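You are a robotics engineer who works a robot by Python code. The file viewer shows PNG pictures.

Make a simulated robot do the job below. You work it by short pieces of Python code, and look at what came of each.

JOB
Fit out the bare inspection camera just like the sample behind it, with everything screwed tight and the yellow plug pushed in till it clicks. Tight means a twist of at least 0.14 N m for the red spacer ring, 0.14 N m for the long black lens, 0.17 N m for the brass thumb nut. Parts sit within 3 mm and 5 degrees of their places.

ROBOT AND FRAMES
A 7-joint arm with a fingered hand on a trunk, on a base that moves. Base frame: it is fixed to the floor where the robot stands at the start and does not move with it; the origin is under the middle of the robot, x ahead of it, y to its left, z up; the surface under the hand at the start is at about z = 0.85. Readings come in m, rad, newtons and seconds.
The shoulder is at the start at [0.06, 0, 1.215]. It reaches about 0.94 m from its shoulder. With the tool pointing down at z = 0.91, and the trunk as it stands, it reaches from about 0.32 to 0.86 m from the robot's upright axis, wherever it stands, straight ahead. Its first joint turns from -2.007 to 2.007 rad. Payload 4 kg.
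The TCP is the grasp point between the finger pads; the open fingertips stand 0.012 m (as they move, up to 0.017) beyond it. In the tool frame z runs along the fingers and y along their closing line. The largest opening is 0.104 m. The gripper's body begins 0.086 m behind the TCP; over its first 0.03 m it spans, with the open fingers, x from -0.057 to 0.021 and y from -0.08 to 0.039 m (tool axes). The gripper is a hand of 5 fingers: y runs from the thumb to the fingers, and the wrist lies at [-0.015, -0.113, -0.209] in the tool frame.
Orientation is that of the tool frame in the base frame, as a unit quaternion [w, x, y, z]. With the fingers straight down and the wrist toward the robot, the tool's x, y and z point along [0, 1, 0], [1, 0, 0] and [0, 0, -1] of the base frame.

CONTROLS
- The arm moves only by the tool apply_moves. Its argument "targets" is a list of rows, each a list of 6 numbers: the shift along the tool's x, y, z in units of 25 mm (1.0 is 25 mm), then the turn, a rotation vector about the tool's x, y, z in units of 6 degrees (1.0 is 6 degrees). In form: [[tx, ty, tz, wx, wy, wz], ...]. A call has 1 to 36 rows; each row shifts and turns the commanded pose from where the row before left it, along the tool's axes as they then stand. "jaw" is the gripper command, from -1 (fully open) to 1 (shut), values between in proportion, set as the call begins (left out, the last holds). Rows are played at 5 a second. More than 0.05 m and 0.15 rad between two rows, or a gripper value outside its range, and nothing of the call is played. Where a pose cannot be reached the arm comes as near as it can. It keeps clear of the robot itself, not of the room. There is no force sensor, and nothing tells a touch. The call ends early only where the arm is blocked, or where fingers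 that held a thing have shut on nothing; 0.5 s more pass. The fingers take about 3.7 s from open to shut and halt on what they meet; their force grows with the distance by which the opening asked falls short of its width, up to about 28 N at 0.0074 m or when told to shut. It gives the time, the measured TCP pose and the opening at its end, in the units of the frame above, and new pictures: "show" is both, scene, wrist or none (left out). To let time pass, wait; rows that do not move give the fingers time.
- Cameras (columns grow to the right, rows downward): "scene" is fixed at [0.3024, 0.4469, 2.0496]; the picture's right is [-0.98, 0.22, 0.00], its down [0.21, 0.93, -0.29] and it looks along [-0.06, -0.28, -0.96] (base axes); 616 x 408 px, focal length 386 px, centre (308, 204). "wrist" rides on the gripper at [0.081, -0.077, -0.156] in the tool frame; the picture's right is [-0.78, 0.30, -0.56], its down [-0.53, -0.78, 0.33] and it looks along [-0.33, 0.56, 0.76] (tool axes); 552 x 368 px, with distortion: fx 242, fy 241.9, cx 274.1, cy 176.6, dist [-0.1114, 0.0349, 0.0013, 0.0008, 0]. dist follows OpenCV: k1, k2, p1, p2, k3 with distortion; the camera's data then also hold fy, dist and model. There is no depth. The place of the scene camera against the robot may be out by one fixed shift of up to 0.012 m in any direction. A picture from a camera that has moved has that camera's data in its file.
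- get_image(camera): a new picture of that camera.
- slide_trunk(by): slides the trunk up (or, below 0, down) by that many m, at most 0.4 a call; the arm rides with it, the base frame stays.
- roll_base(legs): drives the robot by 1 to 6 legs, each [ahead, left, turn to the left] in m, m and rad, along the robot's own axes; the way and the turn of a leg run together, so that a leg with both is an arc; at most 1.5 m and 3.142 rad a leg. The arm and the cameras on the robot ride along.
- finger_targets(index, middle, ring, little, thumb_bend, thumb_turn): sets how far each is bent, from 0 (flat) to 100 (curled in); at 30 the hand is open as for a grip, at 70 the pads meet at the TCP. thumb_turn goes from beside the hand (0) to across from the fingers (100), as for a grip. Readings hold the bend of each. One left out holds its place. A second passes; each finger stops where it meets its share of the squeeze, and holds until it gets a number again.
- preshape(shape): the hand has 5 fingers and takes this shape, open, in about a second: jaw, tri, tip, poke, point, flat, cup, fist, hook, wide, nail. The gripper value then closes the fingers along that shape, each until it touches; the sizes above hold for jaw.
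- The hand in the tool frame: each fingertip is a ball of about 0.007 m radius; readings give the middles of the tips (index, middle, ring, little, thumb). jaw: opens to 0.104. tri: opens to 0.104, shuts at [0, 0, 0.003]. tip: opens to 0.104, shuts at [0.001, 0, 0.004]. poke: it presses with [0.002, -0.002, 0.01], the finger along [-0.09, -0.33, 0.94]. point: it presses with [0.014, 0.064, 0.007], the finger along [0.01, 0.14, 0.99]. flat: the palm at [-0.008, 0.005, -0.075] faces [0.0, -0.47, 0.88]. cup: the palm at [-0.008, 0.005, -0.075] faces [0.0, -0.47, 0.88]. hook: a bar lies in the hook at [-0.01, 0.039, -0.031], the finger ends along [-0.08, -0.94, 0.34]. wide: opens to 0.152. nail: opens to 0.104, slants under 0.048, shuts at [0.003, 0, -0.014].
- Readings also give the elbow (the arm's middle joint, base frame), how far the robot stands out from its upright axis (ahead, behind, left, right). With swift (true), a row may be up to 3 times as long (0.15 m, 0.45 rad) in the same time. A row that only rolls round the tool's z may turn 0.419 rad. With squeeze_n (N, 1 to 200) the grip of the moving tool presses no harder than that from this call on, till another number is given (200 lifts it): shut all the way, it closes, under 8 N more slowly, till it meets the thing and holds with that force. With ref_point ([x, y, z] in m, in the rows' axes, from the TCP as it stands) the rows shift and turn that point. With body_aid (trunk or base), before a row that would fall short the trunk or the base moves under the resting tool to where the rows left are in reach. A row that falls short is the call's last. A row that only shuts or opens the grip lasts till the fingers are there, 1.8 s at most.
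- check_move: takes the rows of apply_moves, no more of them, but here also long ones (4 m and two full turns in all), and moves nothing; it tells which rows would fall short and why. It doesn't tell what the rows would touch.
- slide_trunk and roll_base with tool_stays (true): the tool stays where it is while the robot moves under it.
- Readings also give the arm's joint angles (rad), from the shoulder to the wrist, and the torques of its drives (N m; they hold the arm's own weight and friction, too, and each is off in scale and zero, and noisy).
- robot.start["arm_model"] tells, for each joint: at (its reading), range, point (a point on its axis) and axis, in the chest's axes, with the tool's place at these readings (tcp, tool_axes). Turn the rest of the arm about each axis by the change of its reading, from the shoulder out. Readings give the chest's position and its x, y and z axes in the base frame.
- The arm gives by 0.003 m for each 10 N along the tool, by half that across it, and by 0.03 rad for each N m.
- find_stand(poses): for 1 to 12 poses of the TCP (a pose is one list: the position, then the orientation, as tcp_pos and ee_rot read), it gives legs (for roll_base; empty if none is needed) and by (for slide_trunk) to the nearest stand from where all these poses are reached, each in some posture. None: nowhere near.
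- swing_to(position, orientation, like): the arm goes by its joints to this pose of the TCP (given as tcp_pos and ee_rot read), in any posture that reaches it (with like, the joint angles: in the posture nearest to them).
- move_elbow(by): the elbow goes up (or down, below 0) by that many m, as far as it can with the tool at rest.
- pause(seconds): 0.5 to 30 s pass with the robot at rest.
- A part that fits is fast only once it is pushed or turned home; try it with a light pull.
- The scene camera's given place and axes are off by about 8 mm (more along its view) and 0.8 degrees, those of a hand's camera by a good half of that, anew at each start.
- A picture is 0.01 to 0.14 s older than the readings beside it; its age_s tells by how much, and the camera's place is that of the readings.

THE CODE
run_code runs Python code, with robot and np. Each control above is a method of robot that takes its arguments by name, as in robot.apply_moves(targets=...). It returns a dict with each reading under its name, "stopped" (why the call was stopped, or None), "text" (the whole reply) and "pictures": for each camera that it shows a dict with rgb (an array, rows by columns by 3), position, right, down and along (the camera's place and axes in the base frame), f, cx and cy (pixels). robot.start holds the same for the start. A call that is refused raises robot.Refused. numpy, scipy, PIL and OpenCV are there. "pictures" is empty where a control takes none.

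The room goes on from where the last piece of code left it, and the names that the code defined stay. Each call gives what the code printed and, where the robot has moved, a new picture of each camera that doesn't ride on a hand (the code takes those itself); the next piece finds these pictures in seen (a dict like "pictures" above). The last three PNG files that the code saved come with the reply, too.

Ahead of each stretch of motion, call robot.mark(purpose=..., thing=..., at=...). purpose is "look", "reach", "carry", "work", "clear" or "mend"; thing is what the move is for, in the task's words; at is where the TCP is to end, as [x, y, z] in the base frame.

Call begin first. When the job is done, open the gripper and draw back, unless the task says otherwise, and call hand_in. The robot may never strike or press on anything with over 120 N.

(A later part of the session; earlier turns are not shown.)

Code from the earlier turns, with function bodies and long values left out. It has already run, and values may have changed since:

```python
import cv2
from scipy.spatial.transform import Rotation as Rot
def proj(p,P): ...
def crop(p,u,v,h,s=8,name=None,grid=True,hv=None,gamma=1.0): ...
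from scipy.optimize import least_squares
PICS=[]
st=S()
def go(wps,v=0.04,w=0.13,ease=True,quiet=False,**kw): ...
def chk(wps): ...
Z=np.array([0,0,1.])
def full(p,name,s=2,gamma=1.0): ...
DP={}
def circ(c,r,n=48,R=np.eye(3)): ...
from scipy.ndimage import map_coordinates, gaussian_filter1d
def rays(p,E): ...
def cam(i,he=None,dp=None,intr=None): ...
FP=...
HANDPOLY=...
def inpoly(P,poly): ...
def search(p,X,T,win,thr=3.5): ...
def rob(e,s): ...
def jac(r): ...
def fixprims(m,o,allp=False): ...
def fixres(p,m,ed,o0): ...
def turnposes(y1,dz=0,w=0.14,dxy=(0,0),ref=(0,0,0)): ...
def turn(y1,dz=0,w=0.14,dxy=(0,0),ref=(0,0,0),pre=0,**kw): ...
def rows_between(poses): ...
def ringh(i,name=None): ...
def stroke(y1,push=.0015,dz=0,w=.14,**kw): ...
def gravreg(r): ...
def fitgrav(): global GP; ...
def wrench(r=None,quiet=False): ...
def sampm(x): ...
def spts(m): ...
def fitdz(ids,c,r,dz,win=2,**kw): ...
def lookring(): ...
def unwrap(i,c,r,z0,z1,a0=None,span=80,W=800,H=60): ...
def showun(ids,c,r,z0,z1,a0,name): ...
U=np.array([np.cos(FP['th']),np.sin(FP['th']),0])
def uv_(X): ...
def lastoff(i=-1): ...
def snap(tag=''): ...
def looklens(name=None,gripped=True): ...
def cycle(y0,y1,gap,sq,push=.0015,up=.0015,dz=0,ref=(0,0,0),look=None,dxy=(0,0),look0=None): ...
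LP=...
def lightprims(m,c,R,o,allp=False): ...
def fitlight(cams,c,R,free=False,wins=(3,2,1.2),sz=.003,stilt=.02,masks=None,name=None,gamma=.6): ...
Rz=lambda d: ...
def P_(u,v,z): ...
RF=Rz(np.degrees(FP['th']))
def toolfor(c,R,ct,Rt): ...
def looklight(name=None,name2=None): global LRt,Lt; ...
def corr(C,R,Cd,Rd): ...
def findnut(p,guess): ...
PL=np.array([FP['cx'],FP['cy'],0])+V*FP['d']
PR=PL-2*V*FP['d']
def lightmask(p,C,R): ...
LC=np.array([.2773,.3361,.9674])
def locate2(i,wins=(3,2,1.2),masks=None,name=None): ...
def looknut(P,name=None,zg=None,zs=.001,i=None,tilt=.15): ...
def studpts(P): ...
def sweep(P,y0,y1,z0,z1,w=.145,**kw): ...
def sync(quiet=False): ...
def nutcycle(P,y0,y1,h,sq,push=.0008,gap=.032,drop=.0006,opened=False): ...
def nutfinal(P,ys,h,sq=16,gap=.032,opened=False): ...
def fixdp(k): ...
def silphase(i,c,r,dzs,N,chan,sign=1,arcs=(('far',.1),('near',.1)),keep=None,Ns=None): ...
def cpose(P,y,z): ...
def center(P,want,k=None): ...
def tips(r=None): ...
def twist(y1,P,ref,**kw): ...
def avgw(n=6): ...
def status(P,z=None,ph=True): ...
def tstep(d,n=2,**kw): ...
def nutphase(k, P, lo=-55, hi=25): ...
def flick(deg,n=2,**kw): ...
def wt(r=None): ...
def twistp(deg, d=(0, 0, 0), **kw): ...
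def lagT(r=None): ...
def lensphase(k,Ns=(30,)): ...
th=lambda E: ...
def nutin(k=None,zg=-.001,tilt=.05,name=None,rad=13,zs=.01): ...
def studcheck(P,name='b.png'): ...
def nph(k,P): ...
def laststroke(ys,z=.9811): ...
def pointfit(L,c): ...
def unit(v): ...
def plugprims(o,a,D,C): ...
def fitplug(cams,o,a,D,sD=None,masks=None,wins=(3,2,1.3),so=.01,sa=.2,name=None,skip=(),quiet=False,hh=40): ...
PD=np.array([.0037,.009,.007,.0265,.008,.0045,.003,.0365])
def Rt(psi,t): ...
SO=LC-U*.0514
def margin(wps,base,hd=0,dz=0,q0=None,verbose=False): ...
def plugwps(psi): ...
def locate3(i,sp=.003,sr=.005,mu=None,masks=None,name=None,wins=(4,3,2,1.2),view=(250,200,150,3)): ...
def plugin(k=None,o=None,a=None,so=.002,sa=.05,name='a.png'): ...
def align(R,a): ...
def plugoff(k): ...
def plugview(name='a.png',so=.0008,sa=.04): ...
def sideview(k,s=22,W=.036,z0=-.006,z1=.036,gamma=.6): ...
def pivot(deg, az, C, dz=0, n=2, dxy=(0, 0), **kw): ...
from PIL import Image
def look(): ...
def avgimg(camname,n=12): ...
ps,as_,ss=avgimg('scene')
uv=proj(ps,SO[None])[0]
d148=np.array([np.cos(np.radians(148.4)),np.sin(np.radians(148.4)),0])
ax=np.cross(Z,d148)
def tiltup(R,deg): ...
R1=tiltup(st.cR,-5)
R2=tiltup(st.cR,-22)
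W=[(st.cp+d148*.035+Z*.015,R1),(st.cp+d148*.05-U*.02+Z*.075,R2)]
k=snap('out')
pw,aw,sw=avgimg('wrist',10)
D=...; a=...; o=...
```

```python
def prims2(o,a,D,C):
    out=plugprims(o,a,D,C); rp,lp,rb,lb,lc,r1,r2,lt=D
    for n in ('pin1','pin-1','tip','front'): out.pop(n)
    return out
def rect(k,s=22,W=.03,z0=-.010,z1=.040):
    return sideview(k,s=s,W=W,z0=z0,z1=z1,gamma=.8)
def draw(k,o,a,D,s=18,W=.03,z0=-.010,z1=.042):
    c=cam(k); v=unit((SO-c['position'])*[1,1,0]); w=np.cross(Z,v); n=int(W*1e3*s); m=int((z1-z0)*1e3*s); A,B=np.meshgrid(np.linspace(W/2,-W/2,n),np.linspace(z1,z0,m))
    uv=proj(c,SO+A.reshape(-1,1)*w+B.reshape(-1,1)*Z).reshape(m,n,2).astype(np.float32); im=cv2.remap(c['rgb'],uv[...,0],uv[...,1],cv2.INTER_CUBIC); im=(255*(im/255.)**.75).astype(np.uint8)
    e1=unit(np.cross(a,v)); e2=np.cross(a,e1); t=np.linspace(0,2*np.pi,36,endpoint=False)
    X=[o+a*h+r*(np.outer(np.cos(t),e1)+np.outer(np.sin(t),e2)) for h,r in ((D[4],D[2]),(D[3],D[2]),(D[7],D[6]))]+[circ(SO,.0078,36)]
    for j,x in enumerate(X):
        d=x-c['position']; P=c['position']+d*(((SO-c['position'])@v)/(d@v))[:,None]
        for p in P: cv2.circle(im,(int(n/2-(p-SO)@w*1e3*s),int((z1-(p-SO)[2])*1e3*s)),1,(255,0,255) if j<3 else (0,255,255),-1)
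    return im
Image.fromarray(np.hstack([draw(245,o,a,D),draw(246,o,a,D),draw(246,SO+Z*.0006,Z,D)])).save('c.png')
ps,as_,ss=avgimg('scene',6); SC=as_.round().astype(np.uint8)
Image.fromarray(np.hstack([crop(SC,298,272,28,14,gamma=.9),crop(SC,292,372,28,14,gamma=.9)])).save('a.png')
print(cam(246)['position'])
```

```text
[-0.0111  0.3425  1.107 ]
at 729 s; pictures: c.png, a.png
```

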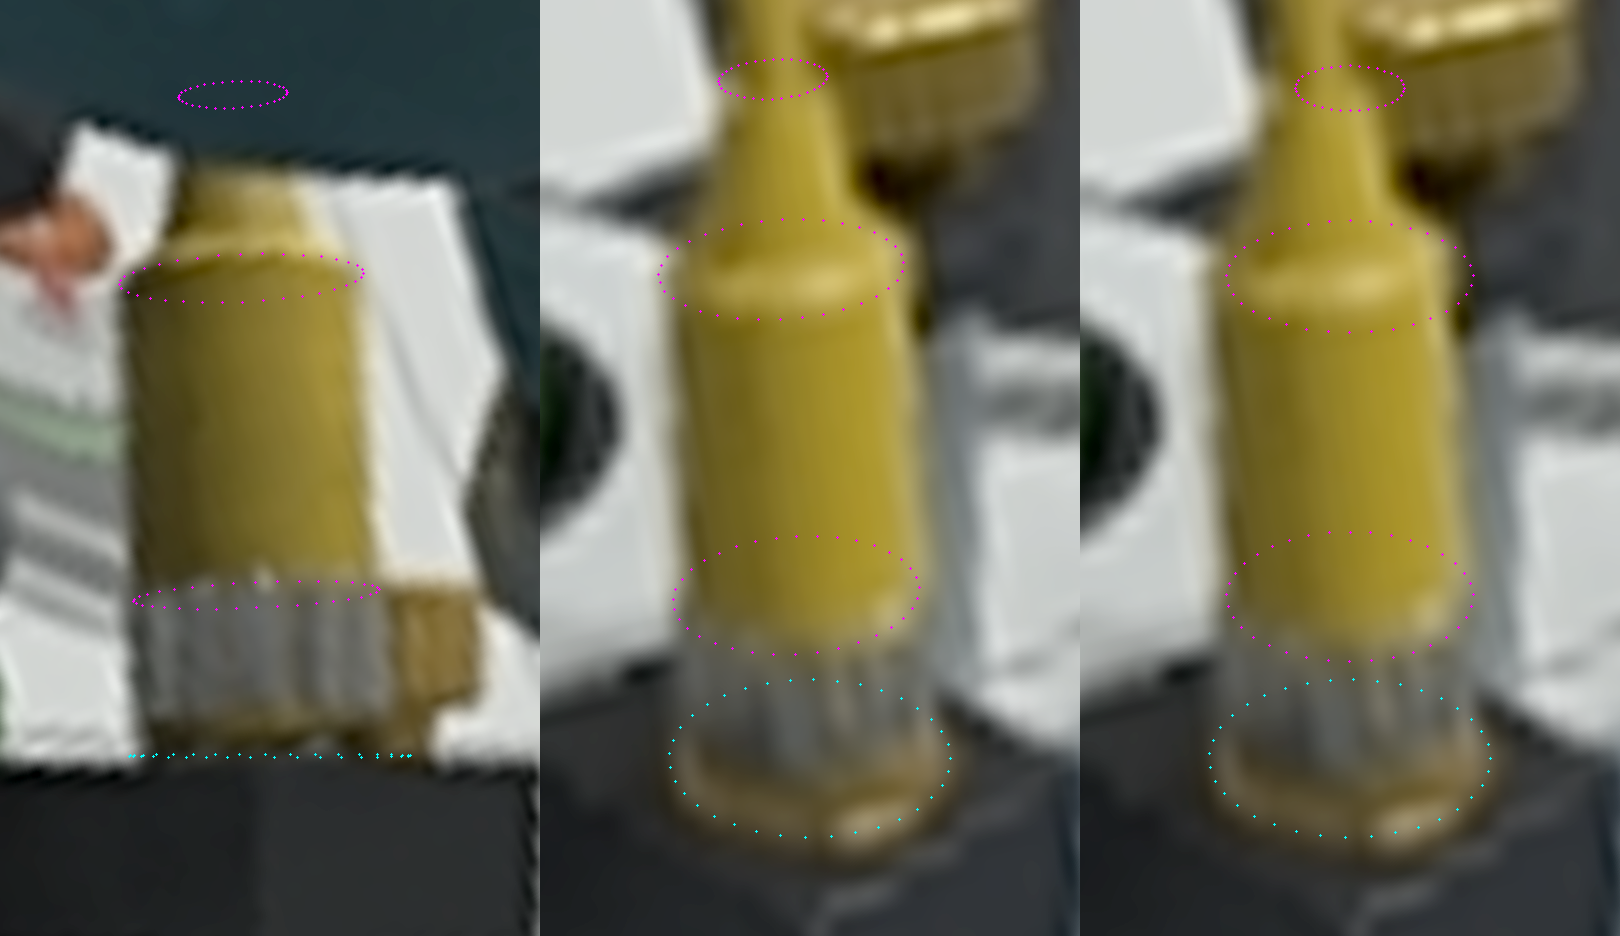

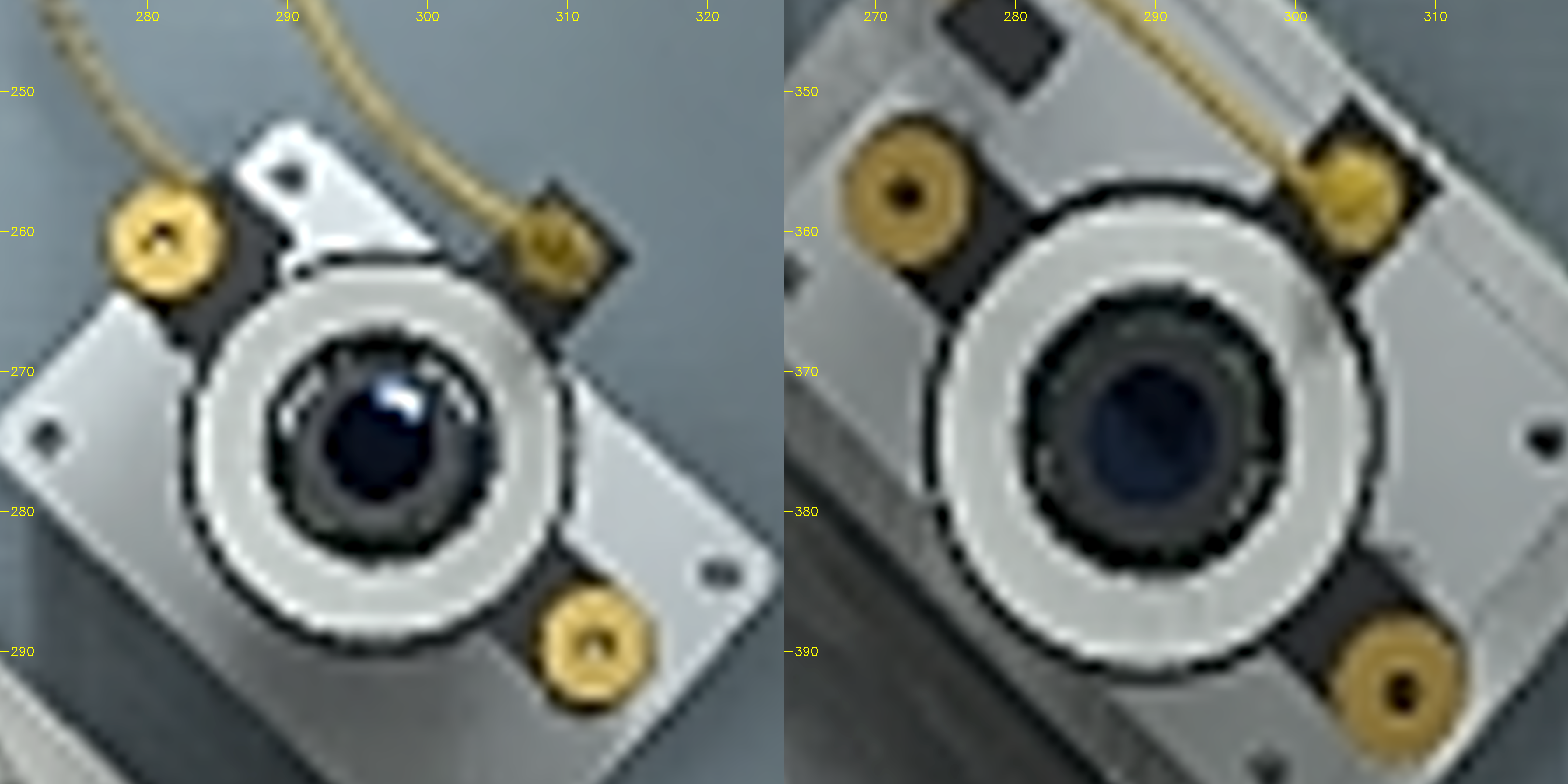

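```python
def fitcirc(img,c0,r0,win=1.2,n=72,chan=None,t0=0,t1=360):
    c=np.array(c0,float); r=r0
    for it in range(4):
        t=np.radians(np.linspace(t0,t1,n,endpoint=False)); N=np.c_[np.cos(t),np.sin(t)]; s=np.arange(-win,win+.01,.05)
        Q=c+(r+s)[None,:,None]*N[:,None]; pr=cv2.remap(img.astype(np.float32),Q[...,0].astype(np.float32),Q[...,1].astype(np.float32),cv2.INTER_CUBIC)
        pr=pr.mean(2) if chan is None else pr@np.array(chan,np.float32)
        g=-gaussian_filter1d(pr,5,axis=1,order=1,mode='nearest'); j=g.argmax(1); E=Q[np.arange(n),j]
        f=least_squares(lambda y:np.hypot(*(E-y[:2]).T)-y[2],[*c,r],loss='soft_l1',f_scale=.15); c,r=f.x[:2],f.x[2]
    return c,r,np.median(abs(f.fun))
ring=fitcirc(as_,(296.5,275.6),13.2); nR=fitcirc(as_,(281.2,260.7),4.2,chan=(1,0,-1)); nL=fitcirc(as_,(311.8,289.7),4.2,chan=(1,0,-1)); pg=fitcirc(as_,(309.2,261.4),3,chan=(1,1,-2),t0=-130,t1=170)
print(ring,nR,nL,pg)
X=np.array([LC,[*PR[:2],.981],[*PL[:2],.981]]); Pm=proj(ps,X); Ob=np.array([ring[0],nR[0],nL[0]])
zc=lambda P:P[...,0]+1j*P[...,1]
A_=np.c_[zc(Pm),np.ones(3)]; sol=np.linalg.lstsq(A_,zc(Ob),rcond=None)[0]; print('sim',abs(sol[0]),np.degrees(np.angle(sol[0])),(A_@sol-zc(Ob)).round(2))
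mp=lambda X:sol[0]*zc(proj(ps,np.atleast_2d(X)))+sol[1]
print('socket',mp(SO),'upright shoulder',mp(SO+Z*.027),'fit shoulder',mp(o+a*.0261),'upright boot',mp(SO+Z*.037),'fit boot',mp(o+a*.0365))
s_=50; im=crop(SC,309,261,8,s_,grid=False,gamma=.8)
ims=[]
for oo,aa in ((o,a),(SO,Z)):
    i2=im.copy()
    for Xc,col in ((circ(oo+aa*.0261,.0068,36),(255,0,255)),(circ(SO,.0083,36),(0,255,255)),(circ(oo+aa*.0365,.003,18),(255,0,0))):
        for z in mp(Xc): cv2.circle(i2,(int((z.real-301+.5)*s_),int((z.imag-253+.5)*s_)),2,col,-1)
    ims.append(i2)
Image.fromarray(np.hstack(ims)).save('c.png')
```

```text
(array([296.5903, 275.6487]), np.float64(13.291311993727804), np.float64(0.09985405631935862)) (array([281.3383, 260.6619]), np.float64(3.859870735188447), np.float64(0.16669953456100028)) (array([312.0449, 289.6016]), np.float64(3.899949745067496), np.float64(0.10486161580771114)) (array([309.1174, 261.1257]), np.float64(2.947182316026382), np.float64(0.14688578565403687))
sim 0.9968762944302993 1.232631217937902 [-0.-0.22j -0.+0.11j  0.+0.11j]
socket [309.0866+261.8461j] upright shoulder [309.4159+260.465j] fit shoulder [309.0893+261.0854j] upright boot [309.542+259.9362j] fit boot [309.0574+260.7302j]
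at 729 s; pictures: c.png
```

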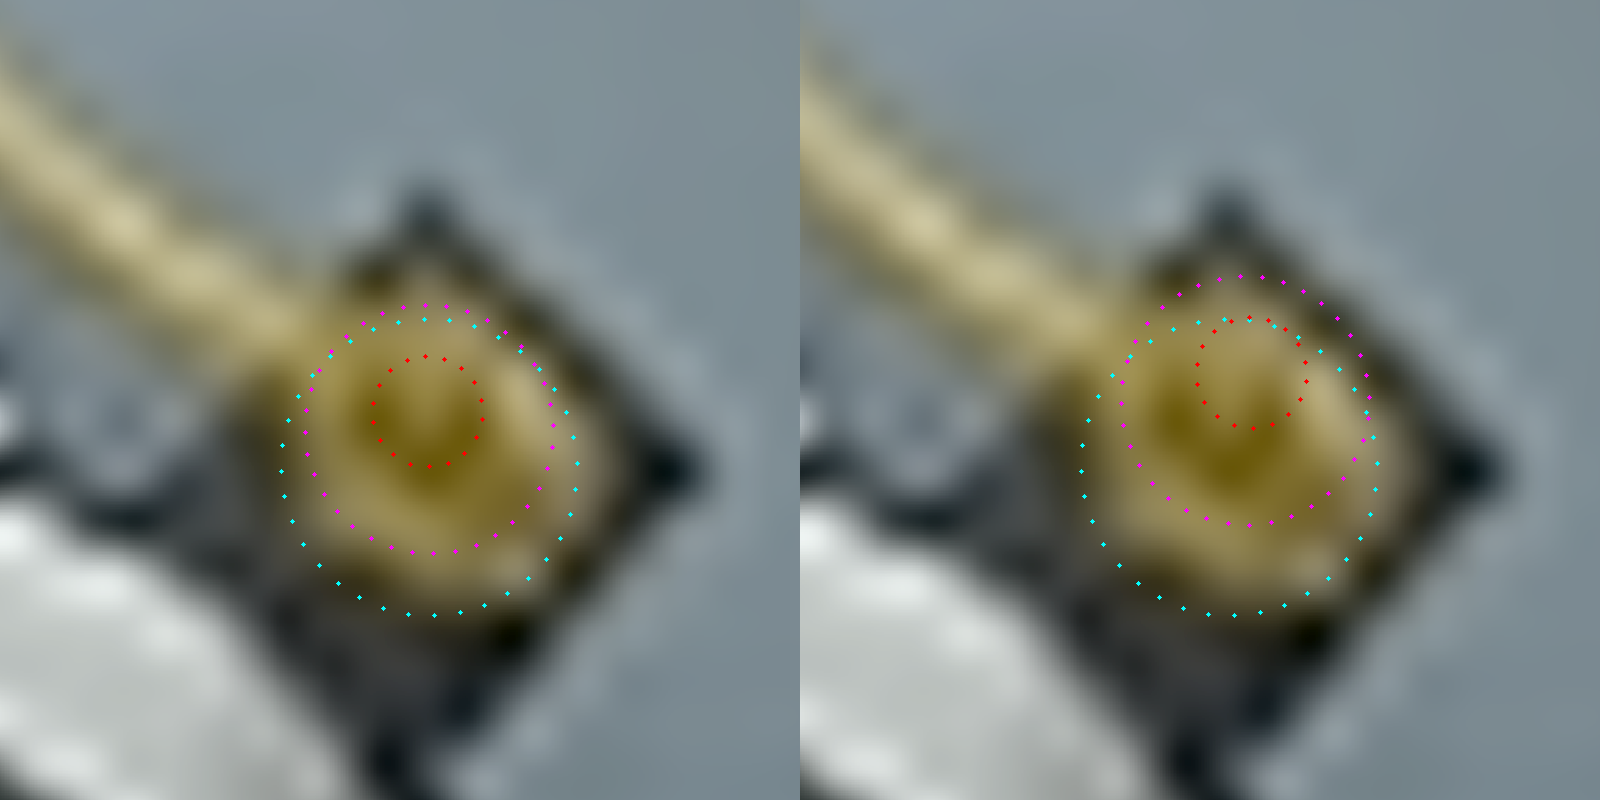

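```python
print(FP,LP,RF)
Image.fromarray(np.hstack([np.rot90(crop(PICS[246],280,55,55,7,gamma=.7)),np.rot90(crop(PICS[245],345,50,55,7,gamma=.7))])).save('c.png')
```

```text
{'cx': np.float64(0.27758538305514036), 'cy': np.float64(0.3365783747325718), 'th': np.float64(0.6207230946351531), 'z0': np.float64(0.8599931974990638), 'a': np.float64(0.049151434119822), 'b': np.float64(0.073842782014549), 't': np.float64(0.008), 'w': np.float64(0.021654802740126308), 'z1': np.float64(0.9110994209866661), 'z2': np.float64(0.9164866784265144), 'ro': np.float64(0.016849265486726005), 'ri': np.float64(0.012804806918157564), 'd': np.float64(0.057525410758532534), 'rp': np.float64(0.006984685073941099), 'z3': np.float64(0.9602238063556581), 'rs': np.float64(0.002773680525884446), 'z4': np.float64(0.9775735278686953)} {'ro': np.float64(0.039477564989952835), 'rw': np.float64(0.03665534313643066), 'ri': np.float64(0.0235), 'rwi': np.float64(0.02357028092202342), 'h': np.float64(0.01809609784665065), 'ze': np.float64(-0.0005182933940562872), 'te': np.float64(0.005321811217379129), 'we': np.float64(0.011794480394669567), 'd': np.float64(0.05749105787900534), 'rh': np.float64(0.0033365369141995656), 'ds': np.float64(0.051416052805129626), 'zs': np.float64(-0.00044108017426269623), 'rg': 0.0078, 'rk': np.float64(0.005142082409740845), 'ws': np.float64(0.011), 'ls': np.float64(0.061)} [[ 0.8135 -0.5816  0.    ]
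 [ 0.5816  0.8135  0.    ]
 [ 0.      0.      1.    ]]
at 729 s; pictures: c.png
```

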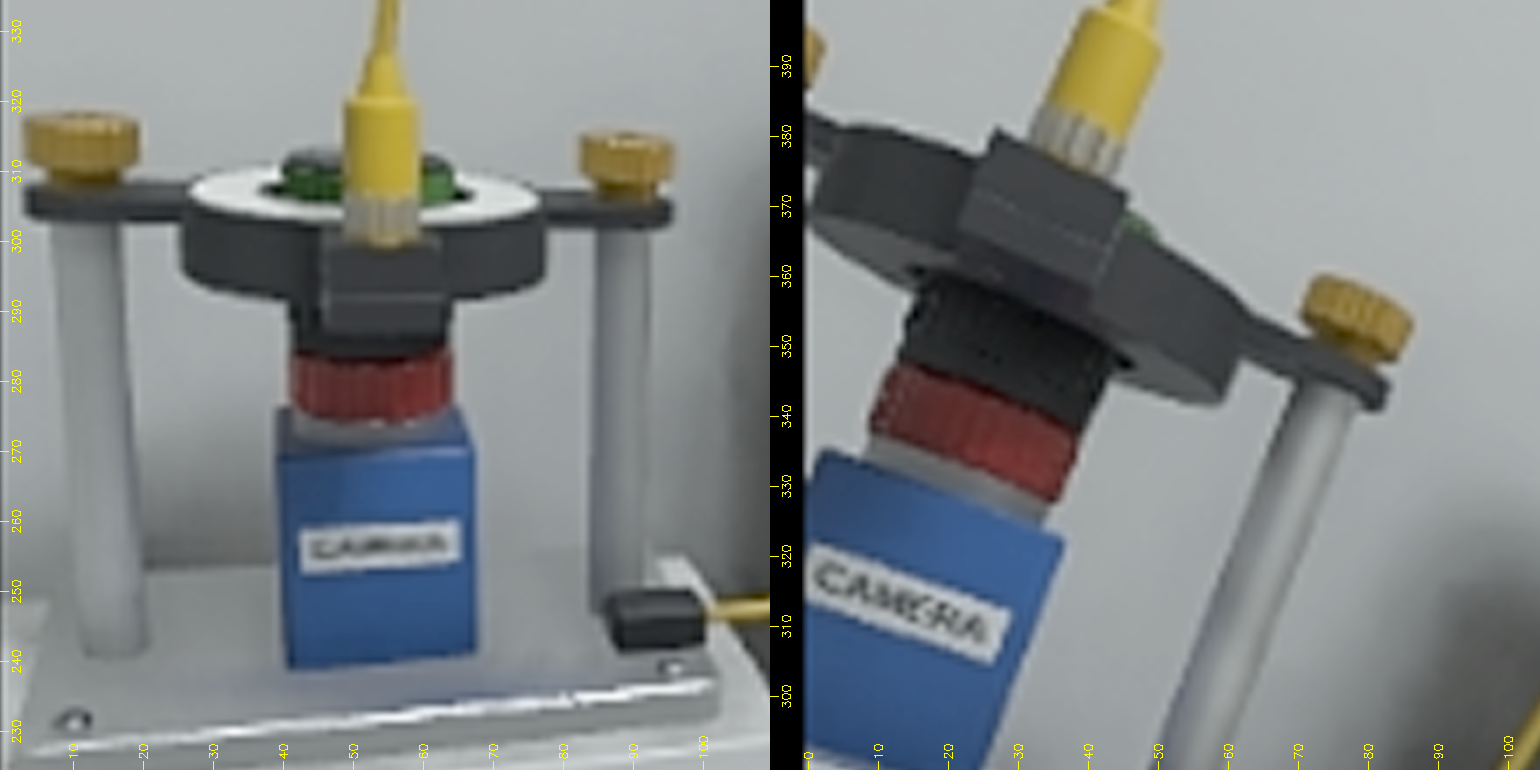

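```python
def tri2(obs):
    A=np.zeros((3,3));b=np.zeros(3)
    for c,uv in obs:
        d=unit(rays(c,np.array([uv],float))[0]); Mx=np.eye(3)-np.outer(d,d); A+=Mx; b+=Mx@c['position']
    return np.linalg.solve(A,b)
sh=tri2([(cam(246),(320.3,54.2)),(cam(245),(396.5,44))]); nr=tri2([(cam(246),(314.6,89.2)),(cam(245),(357,79))]); print(sh,nr,sh-SO-Z*.0265,nr-[*PR[:2],.981])
T0=((sh-SO-Z*.0265)+(nr-[*PR[:2],.981]))/2
def scam(k,x):
    c=dict(cam(k)); R=Rot.from_rotvec([0,0,-x[3]]).as_matrix(); c['position']=LC+R@(c['position']-LC-x[:3])
    for n in ('right','down','along'): c[n]=R@np.array(c[n])
    return c
def blockprims(C):
    u,v,z=RF.T; out={}
    def seg(n,A,B,k,m0=.15): t=np.linspace(m0,1-m0,k)[:,None]; out[n]=(A+(B-A)*t,np.tile(unit(B-A),(k,1)))
    return out
x=np.r_[T0,0]
for win in (3,2,1.2,1.0):
    ob=[]
    for k in (245,246):
        c=scam(k,x); pr={n:v for n,v in fixprims(FP,c['position']).items() if n[:2] in ('cb','pL','pR') and (k==246 or n[:2]=='pR')}
        lp=lightprims(LP,LC,RF,c['position'])[0]; pr.update({n:lp[n] for n in (('wo','bo','eL','eR') if k==246 else ('bo',))})
        pp=plugprims(SO,Z,D,c['position']); pr.update({n:pp[n] for n in ('body1','body-1')})
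        for n,(X,T) in pr.items():
            E,N,ok=search(c,X,T,win); ob.append((k,X[ok],E[ok],N[ok]))
    f=lambda y:np.concatenate([np.sum((proj(scam(k,y),X)-E)*N,1) for k,X,E,N in ob if len(X)])
    s=least_squares(lambda y:np.r_[rob(f(y),win/3)/.6,y[3]/.02],x,x_scale=1e-3); x=s.x
print(x,np.median(abs(f(x))))
o2,a2,D2=fitplug([scam(245,x),scam(246,x)],SO,Z.astype(float),D,so=.002,sa=.002,skip=('pin1','pin-1','tip','front'))
print('sample plug rel socket',(o2-SO)*1e3,'mine',(o-SO)*1e3)
def rectv(c,P0,W,z0,z1,s,lines=()):
    v=unit((P0-c['position'])*[1,1,0]); w=np.cross(Z,v); n=int(W*1e3*s); m=int((z1-z0)*1e3*s); A,B=np.meshgrid(np.linspace(W/2,-W/2,n),np.linspace(z1,z0,m))
    uv=proj(c,P0+A.reshape(-1,1)*w+B.reshape(-1,1)*Z).reshape(m,n,2).astype(np.float32); im=cv2.remap(c['rgb'],uv[...,0],uv[...,1],cv2.INTER_CUBIC); im=(255*(im/255.)**.7).astype(np.uint8)
    for z in lines: im[int((z1*1e3-z)*s),::5]=(255,0,0)
    return im
Image.fromarray(np.hstack([rectv(c,SO,.03,-.022,.038,13,(-18,0,9,26.5)) for c in (scam(246,x),cam(245),cam(234),scam(245,x))])).save('c.png')
Image.fromarray(np.hstack([rectv(c,LC,.13,-.075,.04,6,(-51,0,7,13.6)) for c in (scam(246,x),cam(245))])).save('a.png')
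```

```text
[0.299  0.5416 1.064 ] [0.376  0.5254 1.0508] [0.0635 0.2354 0.0701] [0.065  0.2356 0.0698]
[ 0.065   0.2355  0.0691 -0.0005] 0.15938563331826114
plug o [0.2362 0.3068 0.9677] +- [0.6 0.5 0.2] a [ 0. -0.  1.] +- [0.002 0.002] D [ 3.7  9.   6.8 26.1  8.3  4.6  3.  36.5] mad 0.15 74
sample plug rel socket [0.7289 0.5465 0.291 ] mine [-0.1243  0.3987  0.5878]
at 729 s; pictures: c.png, a.png
```

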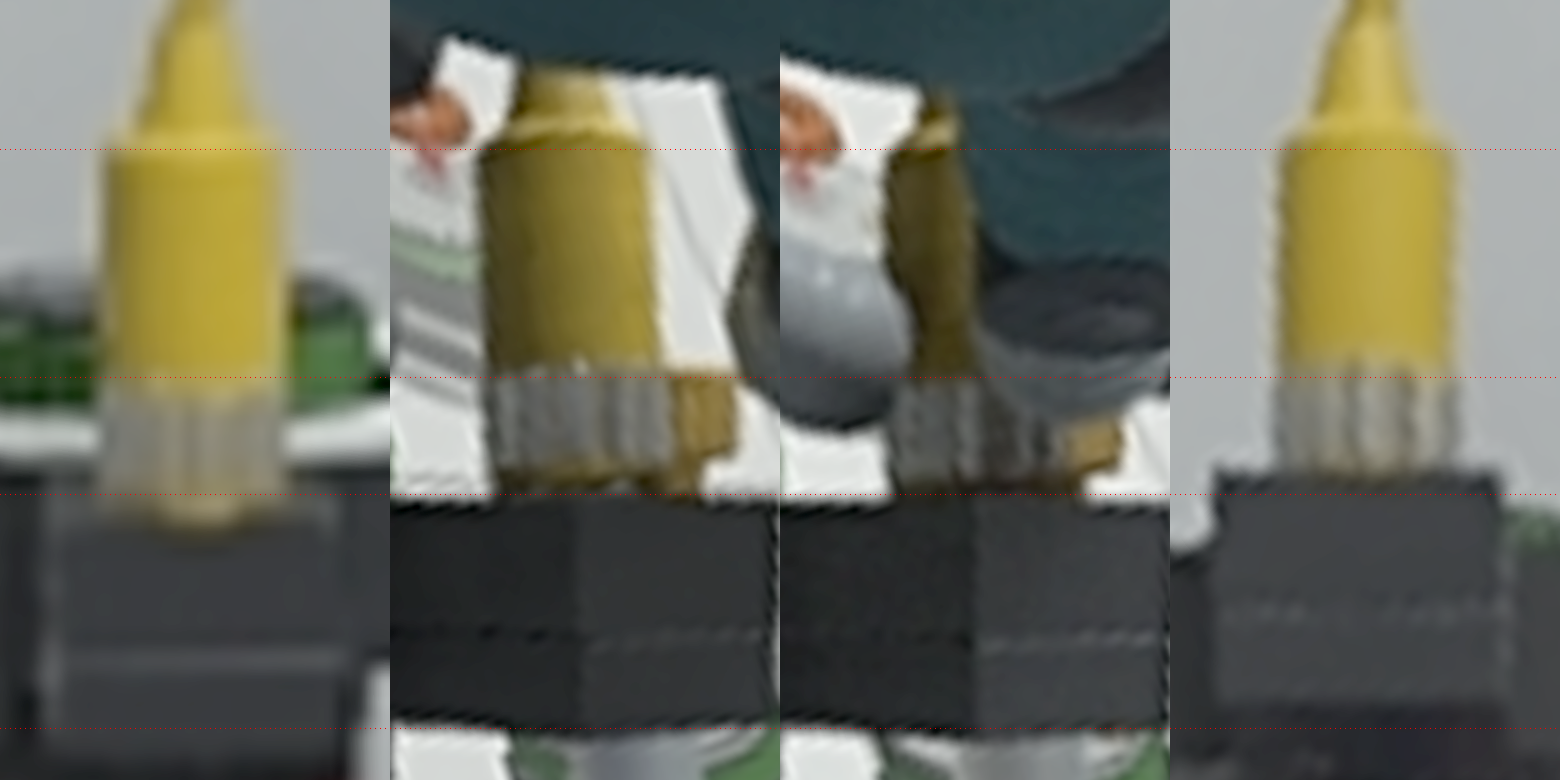

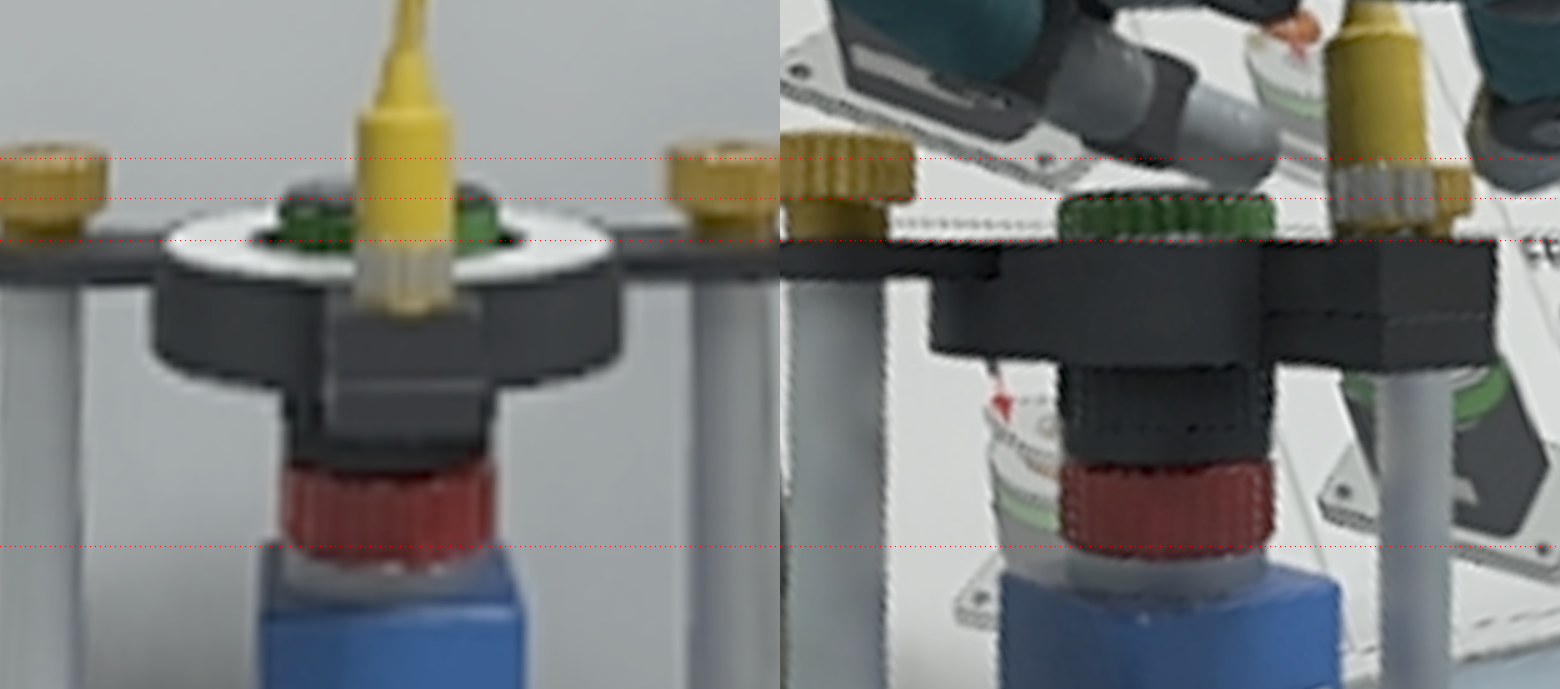

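```python
tgt=st.cp-U*.05+Z*.06; Rf=tiltup(st.cR,-10)
txt=robot.check_move(targets=rows_between([(st.cp,st.cR),(tgt,Rf)]))['text']; print(txt)
if txt.startswith('every row'):
    robot.mark(purpose="clear",thing="inspection camera",at=tgt.tolist())
    go([(tgt,Rf)],v=.01,w=.05,jaw=-1,squeeze_n=200)
    k=snap('final'); full(PICS[k],'b.png'); c=locate3(k,sp=.003,sr=.008)
    o3,a3,_=fitplug([cam(245),cam(246),cam(k)],o,Z.astype(float),D,so=.002,sa=.2,skip=('pin1','pin-1','tip','front')); print('lean',np.degrees(np.arccos(a3[2])))
    r=robot.get_image(camera='scene'); p=r['pictures']['scene'] if 'pictures' in r else r
    Image.fromarray(cv2.resize(np.vstack([robot.start['pictures']['scene']['rgb'],p['rgb']]),None,fx=1.6,fy=1.6,interpolation=cv2.INTER_CUBIC)).save('c.png')
```

```text
every row is in reach
fingertips at the last pose, as now bent (base frame): [[0.148, 0.311, 1.116], [0.114, 0.302, 1.161], [0.119, 0.293, 1.177], [0.122, 0.289, 1.189], [0.124, 0.275, 1.116]]
t 732.3 p [0.1327 0.2951 1.1176] yaw 56.9 dp(mm) [-1.   0.8 -1.2] dR(mrad) [-0.1  0.1  3.6] gap 0.1008 bend [32.0, 93.0, 95.0, 96.0, 33.0, 97.0] tq [0.44, -12.78, 1.68, -6.48, -0.7, -0.46, 0.0] 
pic 247 final
loc 247 [0.1336 0.2943 1.118 ] -cmd [-0.1 -0.  -0.8] +- [0.9 0.7 0.6] rot [ 3.  -0.1  4.1] n 221 mad 0.15
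plug o [0.2345 0.3066 0.9678] +- [0.7 0.3 0.2] a [0.079 0.038 0.996] +- [0.039 0.022] D [ 3.7  9.   6.8 26.1  8.3  4.6  3.  36.5] mad 0.26 106
lean 5.049682432330951
at 732 s; pictures: scene, b.png, c.png
```

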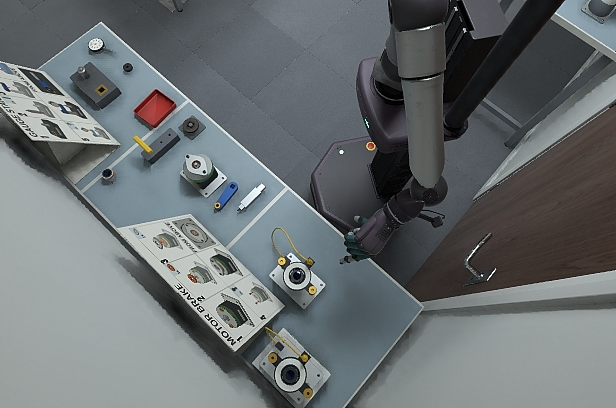

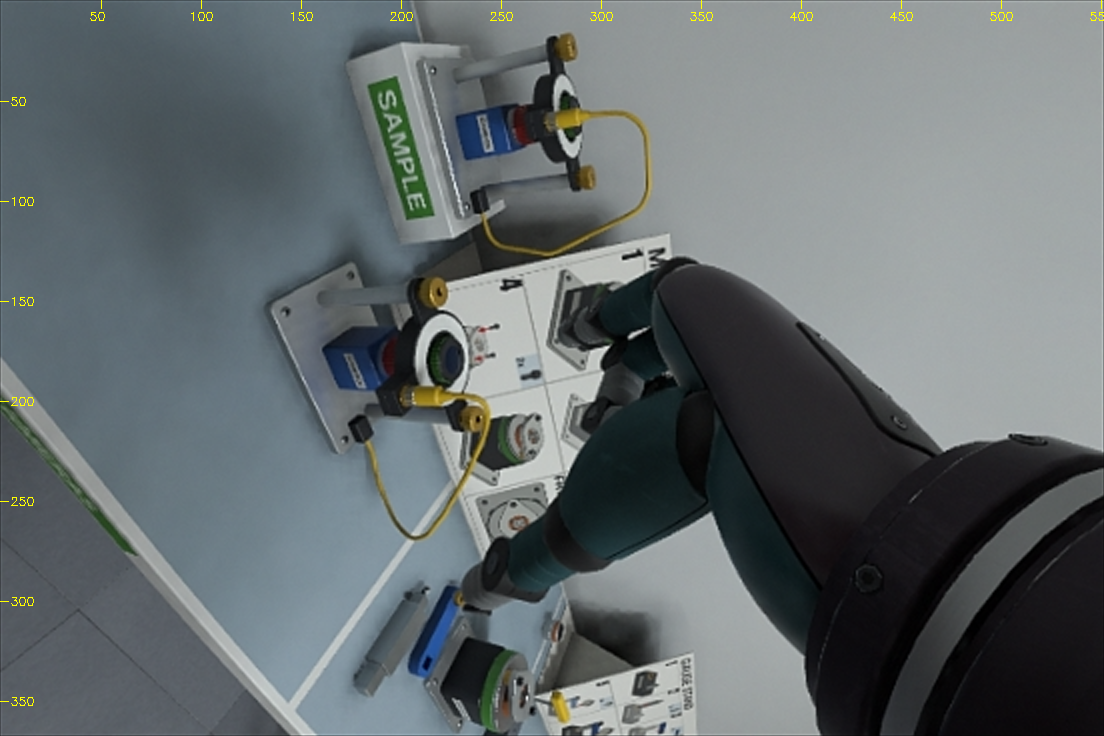

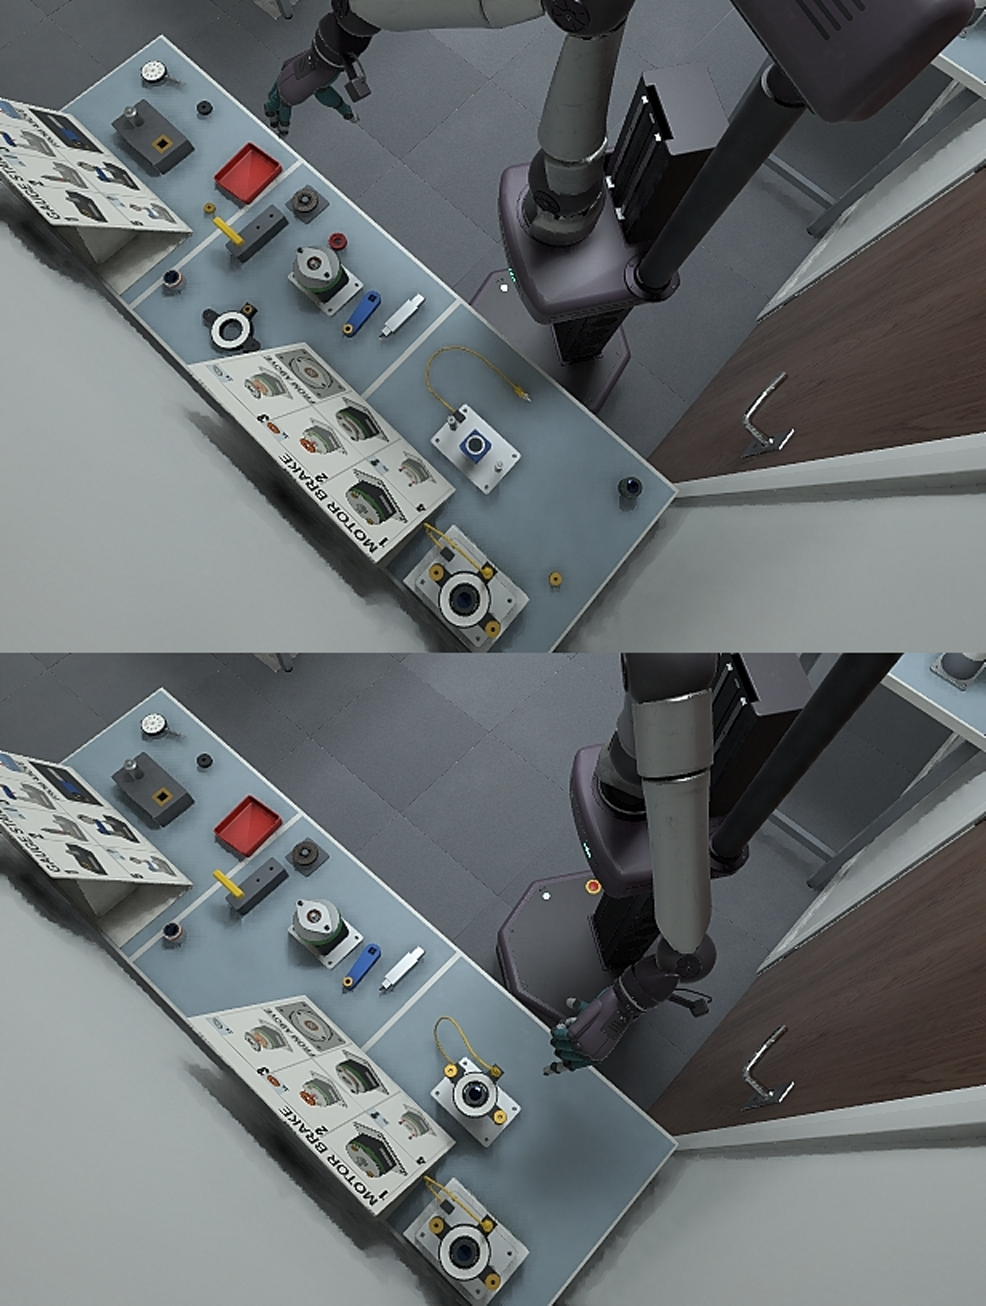

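```python
pw,aw,sw=avgimg('wrist',12); PICS[247]['rgb']=aw.round().astype(np.uint8); c=locate3(247,sp=.003,sr=.008,mu=DP[247])
cams=[cam(245),cam(246),cam(247)]
# socket rim from the two views from above
xs=np.r_[0,0,.0083]
for win in (1.2,1.):
    ob=[]
    for c in cams[1:]:
        b=np.arctan2(*(c['position']-SO)[[1,0]]); t=b+np.radians(np.linspace(-85,85,18)); Nn=np.c_[np.cos(t),np.sin(t),0*t]
        E,N,ok=search(c,SO+[xs[0],xs[1],-.0004]+xs[2]*Nn,np.cross(Z,Nn),win,thr=2); ob.append((c,Nn[ok],E[ok],N[ok]))
    s=least_squares(lambda y:np.r_[rob(np.concatenate([np.sum((proj(c,SO+[y[0],y[1],-.0004]+y[2]*Nn)-E)*N,1) for c,Nn,E,N in ob]),.3)/.5,(y-[0,0,.0083])/.001],xs,x_scale=1e-3); xs=s.x
print('socket rim offset, r (mm)',xs*1e3)
for piv in (0.,.0045):
    def G(y):
        aa=unit(np.r_[y[3],y[4],1.]); return SO+[y[0],y[1],y[2]-piv]+aa*piv,aa,D
    y=np.r_[xs[:2],.0005,.04,.04]
    for win in (2,1.3,1.):
        ob=[]
        for j,c in enumerate(cams):
            for n,(X,T) in prims2(*G(y),c['position']).items():
                if j==0 and n.startswith('boot'): continue
                E,N,ok=search(c,X,T,win); ob.append((j,n,E[ok],N[ok],ok))
        def f(y):
            pr=[prims2(*G(y),c['position']) for c in cams]; return np.concatenate([np.sum((proj(cams[j],pr[j][n][0])[ok]-E)*N,1) for j,n,E,N,ok in ob])
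        s=least_squares(lambda y:np.r_[rob(f(y),win/3)/.45,(y[:2]-xs[:2])/.0003],y,x_scale=[1e-3]*3+[.05]*2); y=s.x
    sd=np.sqrt(np.diag(np.linalg.inv(s.jac.T@s.jac))); print('pivot',piv,(y[:3]*1e3).round(2),'lean xy',np.degrees(y[3:]).round(1),'+-',np.degrees(sd[3:]).round(1),'total',np.degrees(np.hypot(*y[3:])).round(1))
ps2,as2,_=avgimg('scene',6); print('scene plug now',fitcirc(as2,(309.2,261.4),3,chan=(1,1,-2),t0=-130,t1=170)[0],'before',pg[0])
oo,aa,_=G(y)
Image.fromarray(np.hstack([draw(247,oo,aa,D),draw(247,SO+Z*.0005+np.r_[.08,.04,0]*.0045,unit(np.r_[.08,.04,1]),D),draw(247,SO+Z*.0005,Z,D)])).save('c.png')
```

```text
loc 247 [0.1336 0.2942 1.1181] -cmd [-0.2 -0.2 -0.7] +- [0.9 0.8 0.6] rot [3.7 0.  4.4] n 221 mad 0.15
socket rim offset, r (mm) [-0.111  -0.0801  7.7291]
pivot 0.0 [-0.21  0.08  0.47] lean xy [3.3 2.7] +- [1.3 0.5] total 4.3
pivot 0.0045 [-0.22 -0.02  0.52] lean xy [2.5 2.6] +- [1.1 0.5] total 3.6
scene plug now [309.1413 261.1352] before [309.1174 261.1257]
at 732 s; pictures: c.png
```

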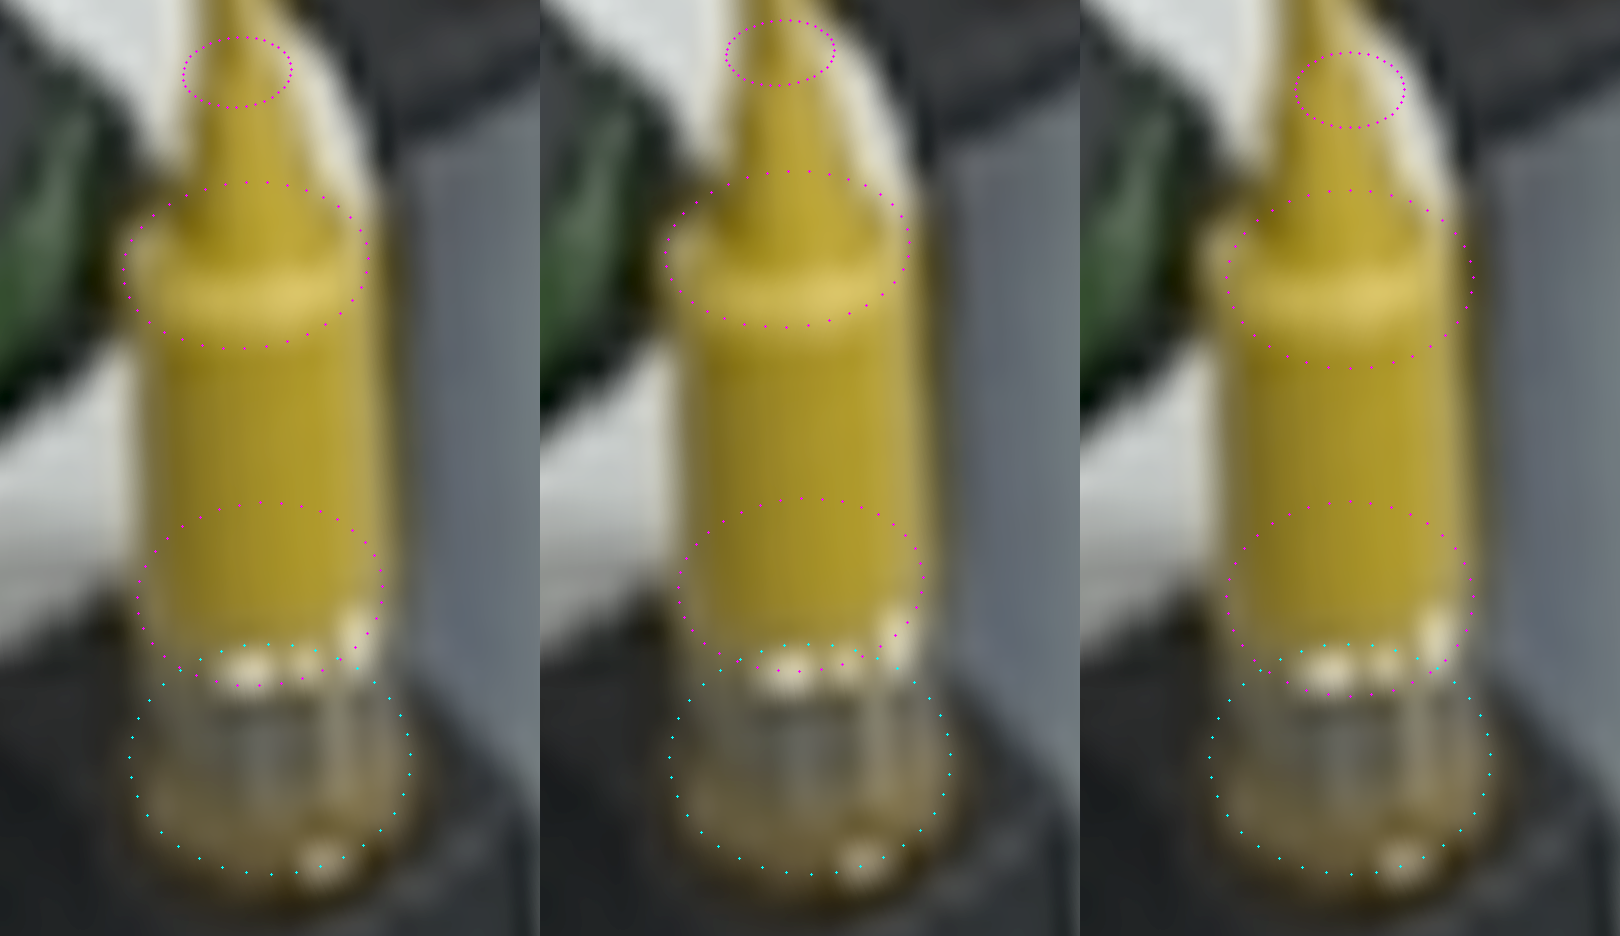

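```python
def edge_h(c,o_,a_,h0,rb=.0068,chan=(1,1,1),half=.0025):
    # height along the plug's near side at which the brightness steps up
    v=c['position']-o_; v=unit(v-a_*(v@a_)); w=np.cross(a_,v); hs=np.arange(h0-half,h0+half,.00005); pr=[]
    for t in np.radians(np.linspace(-35,35,15)):
        X=o_+np.outer(hs,a_)+rb*(np.cos(t)*v+np.sin(t)*w); uv=proj(c,X).astype(np.float32)
        pr.append(cv2.remap(c['rgb'].astype(np.float32),uv[None,:,0],uv[None,:,1],cv2.INTER_CUBIC)[0]@np.array(chan,np.float32))
    g=gaussian_filter1d(np.mean(pr,0),6,order=1,mode='nearest'); j=g.argmax(); d=c['position']-(o_+a_*hs[j]+rb*v)
    return hs[j]*1e3,(d@a_)/(d@v)
for nm,cs,o_ in (('mine',cams,SO+[0,.0014,0]),('sample',[scam(k,x) for k in (245,246,247)],SO+[0,0,0])):
    R_=np.array([edge_h(c,o_,Z.astype(float),.027) for c in cs]); p=np.polyfit(R_[:,1],R_[:,0],1)
    R2_=np.array([edge_h(c,o_*[1,0,1]+[0,SO[1]+(o_[1]-SO[1])*.4,0],Z.astype(float),.009,chan=(1,1,-2)) for c in cs]); p2=np.polyfit(R2_[:,1],R2_[:,0],1)
    print(nm,'shoulder',R_.round(2).tolist(),'offset away %.2f h %.2f'%tuple(p),'| collar',R2_.round(2).tolist(),'offset %.2f h %.2f'%tuple(p2))
```

```text
mine shoulder [[26.75, -0.16], [28.1, 0.46], [28.65, 0.73]] offset away 2.14 h 27.09 | collar [[9.6, -0.06], [9.85, 0.54], [10.05, 0.8]] offset 0.50 h 9.62
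sample shoulder [[25.85, -0.3], [26.75, 0.12], [26.4, 0.33]] offset away 1.07 h 26.28 | collar [[8.45, -0.25], [8.6, 0.17], [9.8, 0.37]] offset 1.91 h 8.77
at 732 s; pictures: none, as the robot has not moved
```

```python
SS=SO+x[:3]; L=[]
for k in range(len(PICS)):
    try: c=cam(k)
    except Exception as e: continue
    d=c['position']-SS-Z*.027; 
    if (-d)@np.array(c['along'])<.55*np.linalg.norm(d): continue
    uv=proj(c,SS[None])[0]
    if 30<uv[0]<520 and 25<uv[1]<345 and not inpoly(uv[None],HANDPOLY)[0]:
        L.append((k,round(np.linalg.norm(d),2),round(np.degrees(np.arctan2(d[2],np.hypot(*d[:2])))),round(np.degrees(np.arctan2(d[1],d[0]))),uv.round().tolist()))
for l in L:
    if l[1]<.42 and 15<l[2]<60: print(l)
print([ (np.degrees(np.arctan2(*(c['position']-SO)[[1,0]])).round(),np.linalg.norm(c['position']-SO).round(3)) for c in cams])
```

```text
(6, np.float64(0.37), 17, -106, [337.0, 44.0])
(49, np.float64(0.3), 18, -114, [323.0, 40.0])
(54, np.float64(0.29), 17, -115, [330.0, 39.0])
(80, np.float64(0.24), 18, -138, [299.0, 28.0])
(93, np.float64(0.26), 17, -131, [329.0, 45.0])
(94, np.float64(0.26), 17, -131, [329.0, 44.0])
(108, np.float64(0.26), 16, -135, [309.0, 35.0])
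(115, np.float64(0.26), 19, -133, [305.0, 51.0])
(116, np.float64(0.25), 16, -134, [314.0, 44.0])
(117, np.float64(0.24), 16, -135, [319.0, 48.0])
(118, np.float64(0.23), 19, -135, [307.0, 63.0])
(119, np.float64(0.23), 22, -136, [299.0, 74.0])
(136, np.float64(0.28), 19, -123, [355.0, 92.0])
(137, np.float64(0.28), 19, -123, [355.0, 92.0])
(138, np.float64(0.28), 19, -123, [355.0, 92.0])
(139, np.float64(0.28), 18, -124, [358.0, 92.0])
(140, np.float64(0.28), 17, -124, [358.0, 93.0])
(141, np.float64(0.28), 18, -128, [341.0, 70.0])
(142, np.float64(0.26), 18, -132, [320.0, 53.0])
(143, np.float64(0.25), 19, -136, [295.0, 35.0])
(147, np.float64(0.29), 18, -119, [373.0, 110.0])
(148, np.float64(0.29), 17, -120, [374.0, 112.0])
(149, np.float64(0.28), 17, -125, [352.0, 87.0])
(150, np.float64(0.27), 18, -131, [325.0, 62.0])
(151, np.float64(0.25), 19, -135, [293.0, 31.0])
(164, np.float64(0.3), 17, -114, [326.0, 37.0])
[(np.float64(172.0), np.float64(0.196)), (np.float64(172.0), np.float64(0.286)), (np.float64(179.0), np.float64(0.36))]
at 732 s; pictures: none, as the robot has not moved
```

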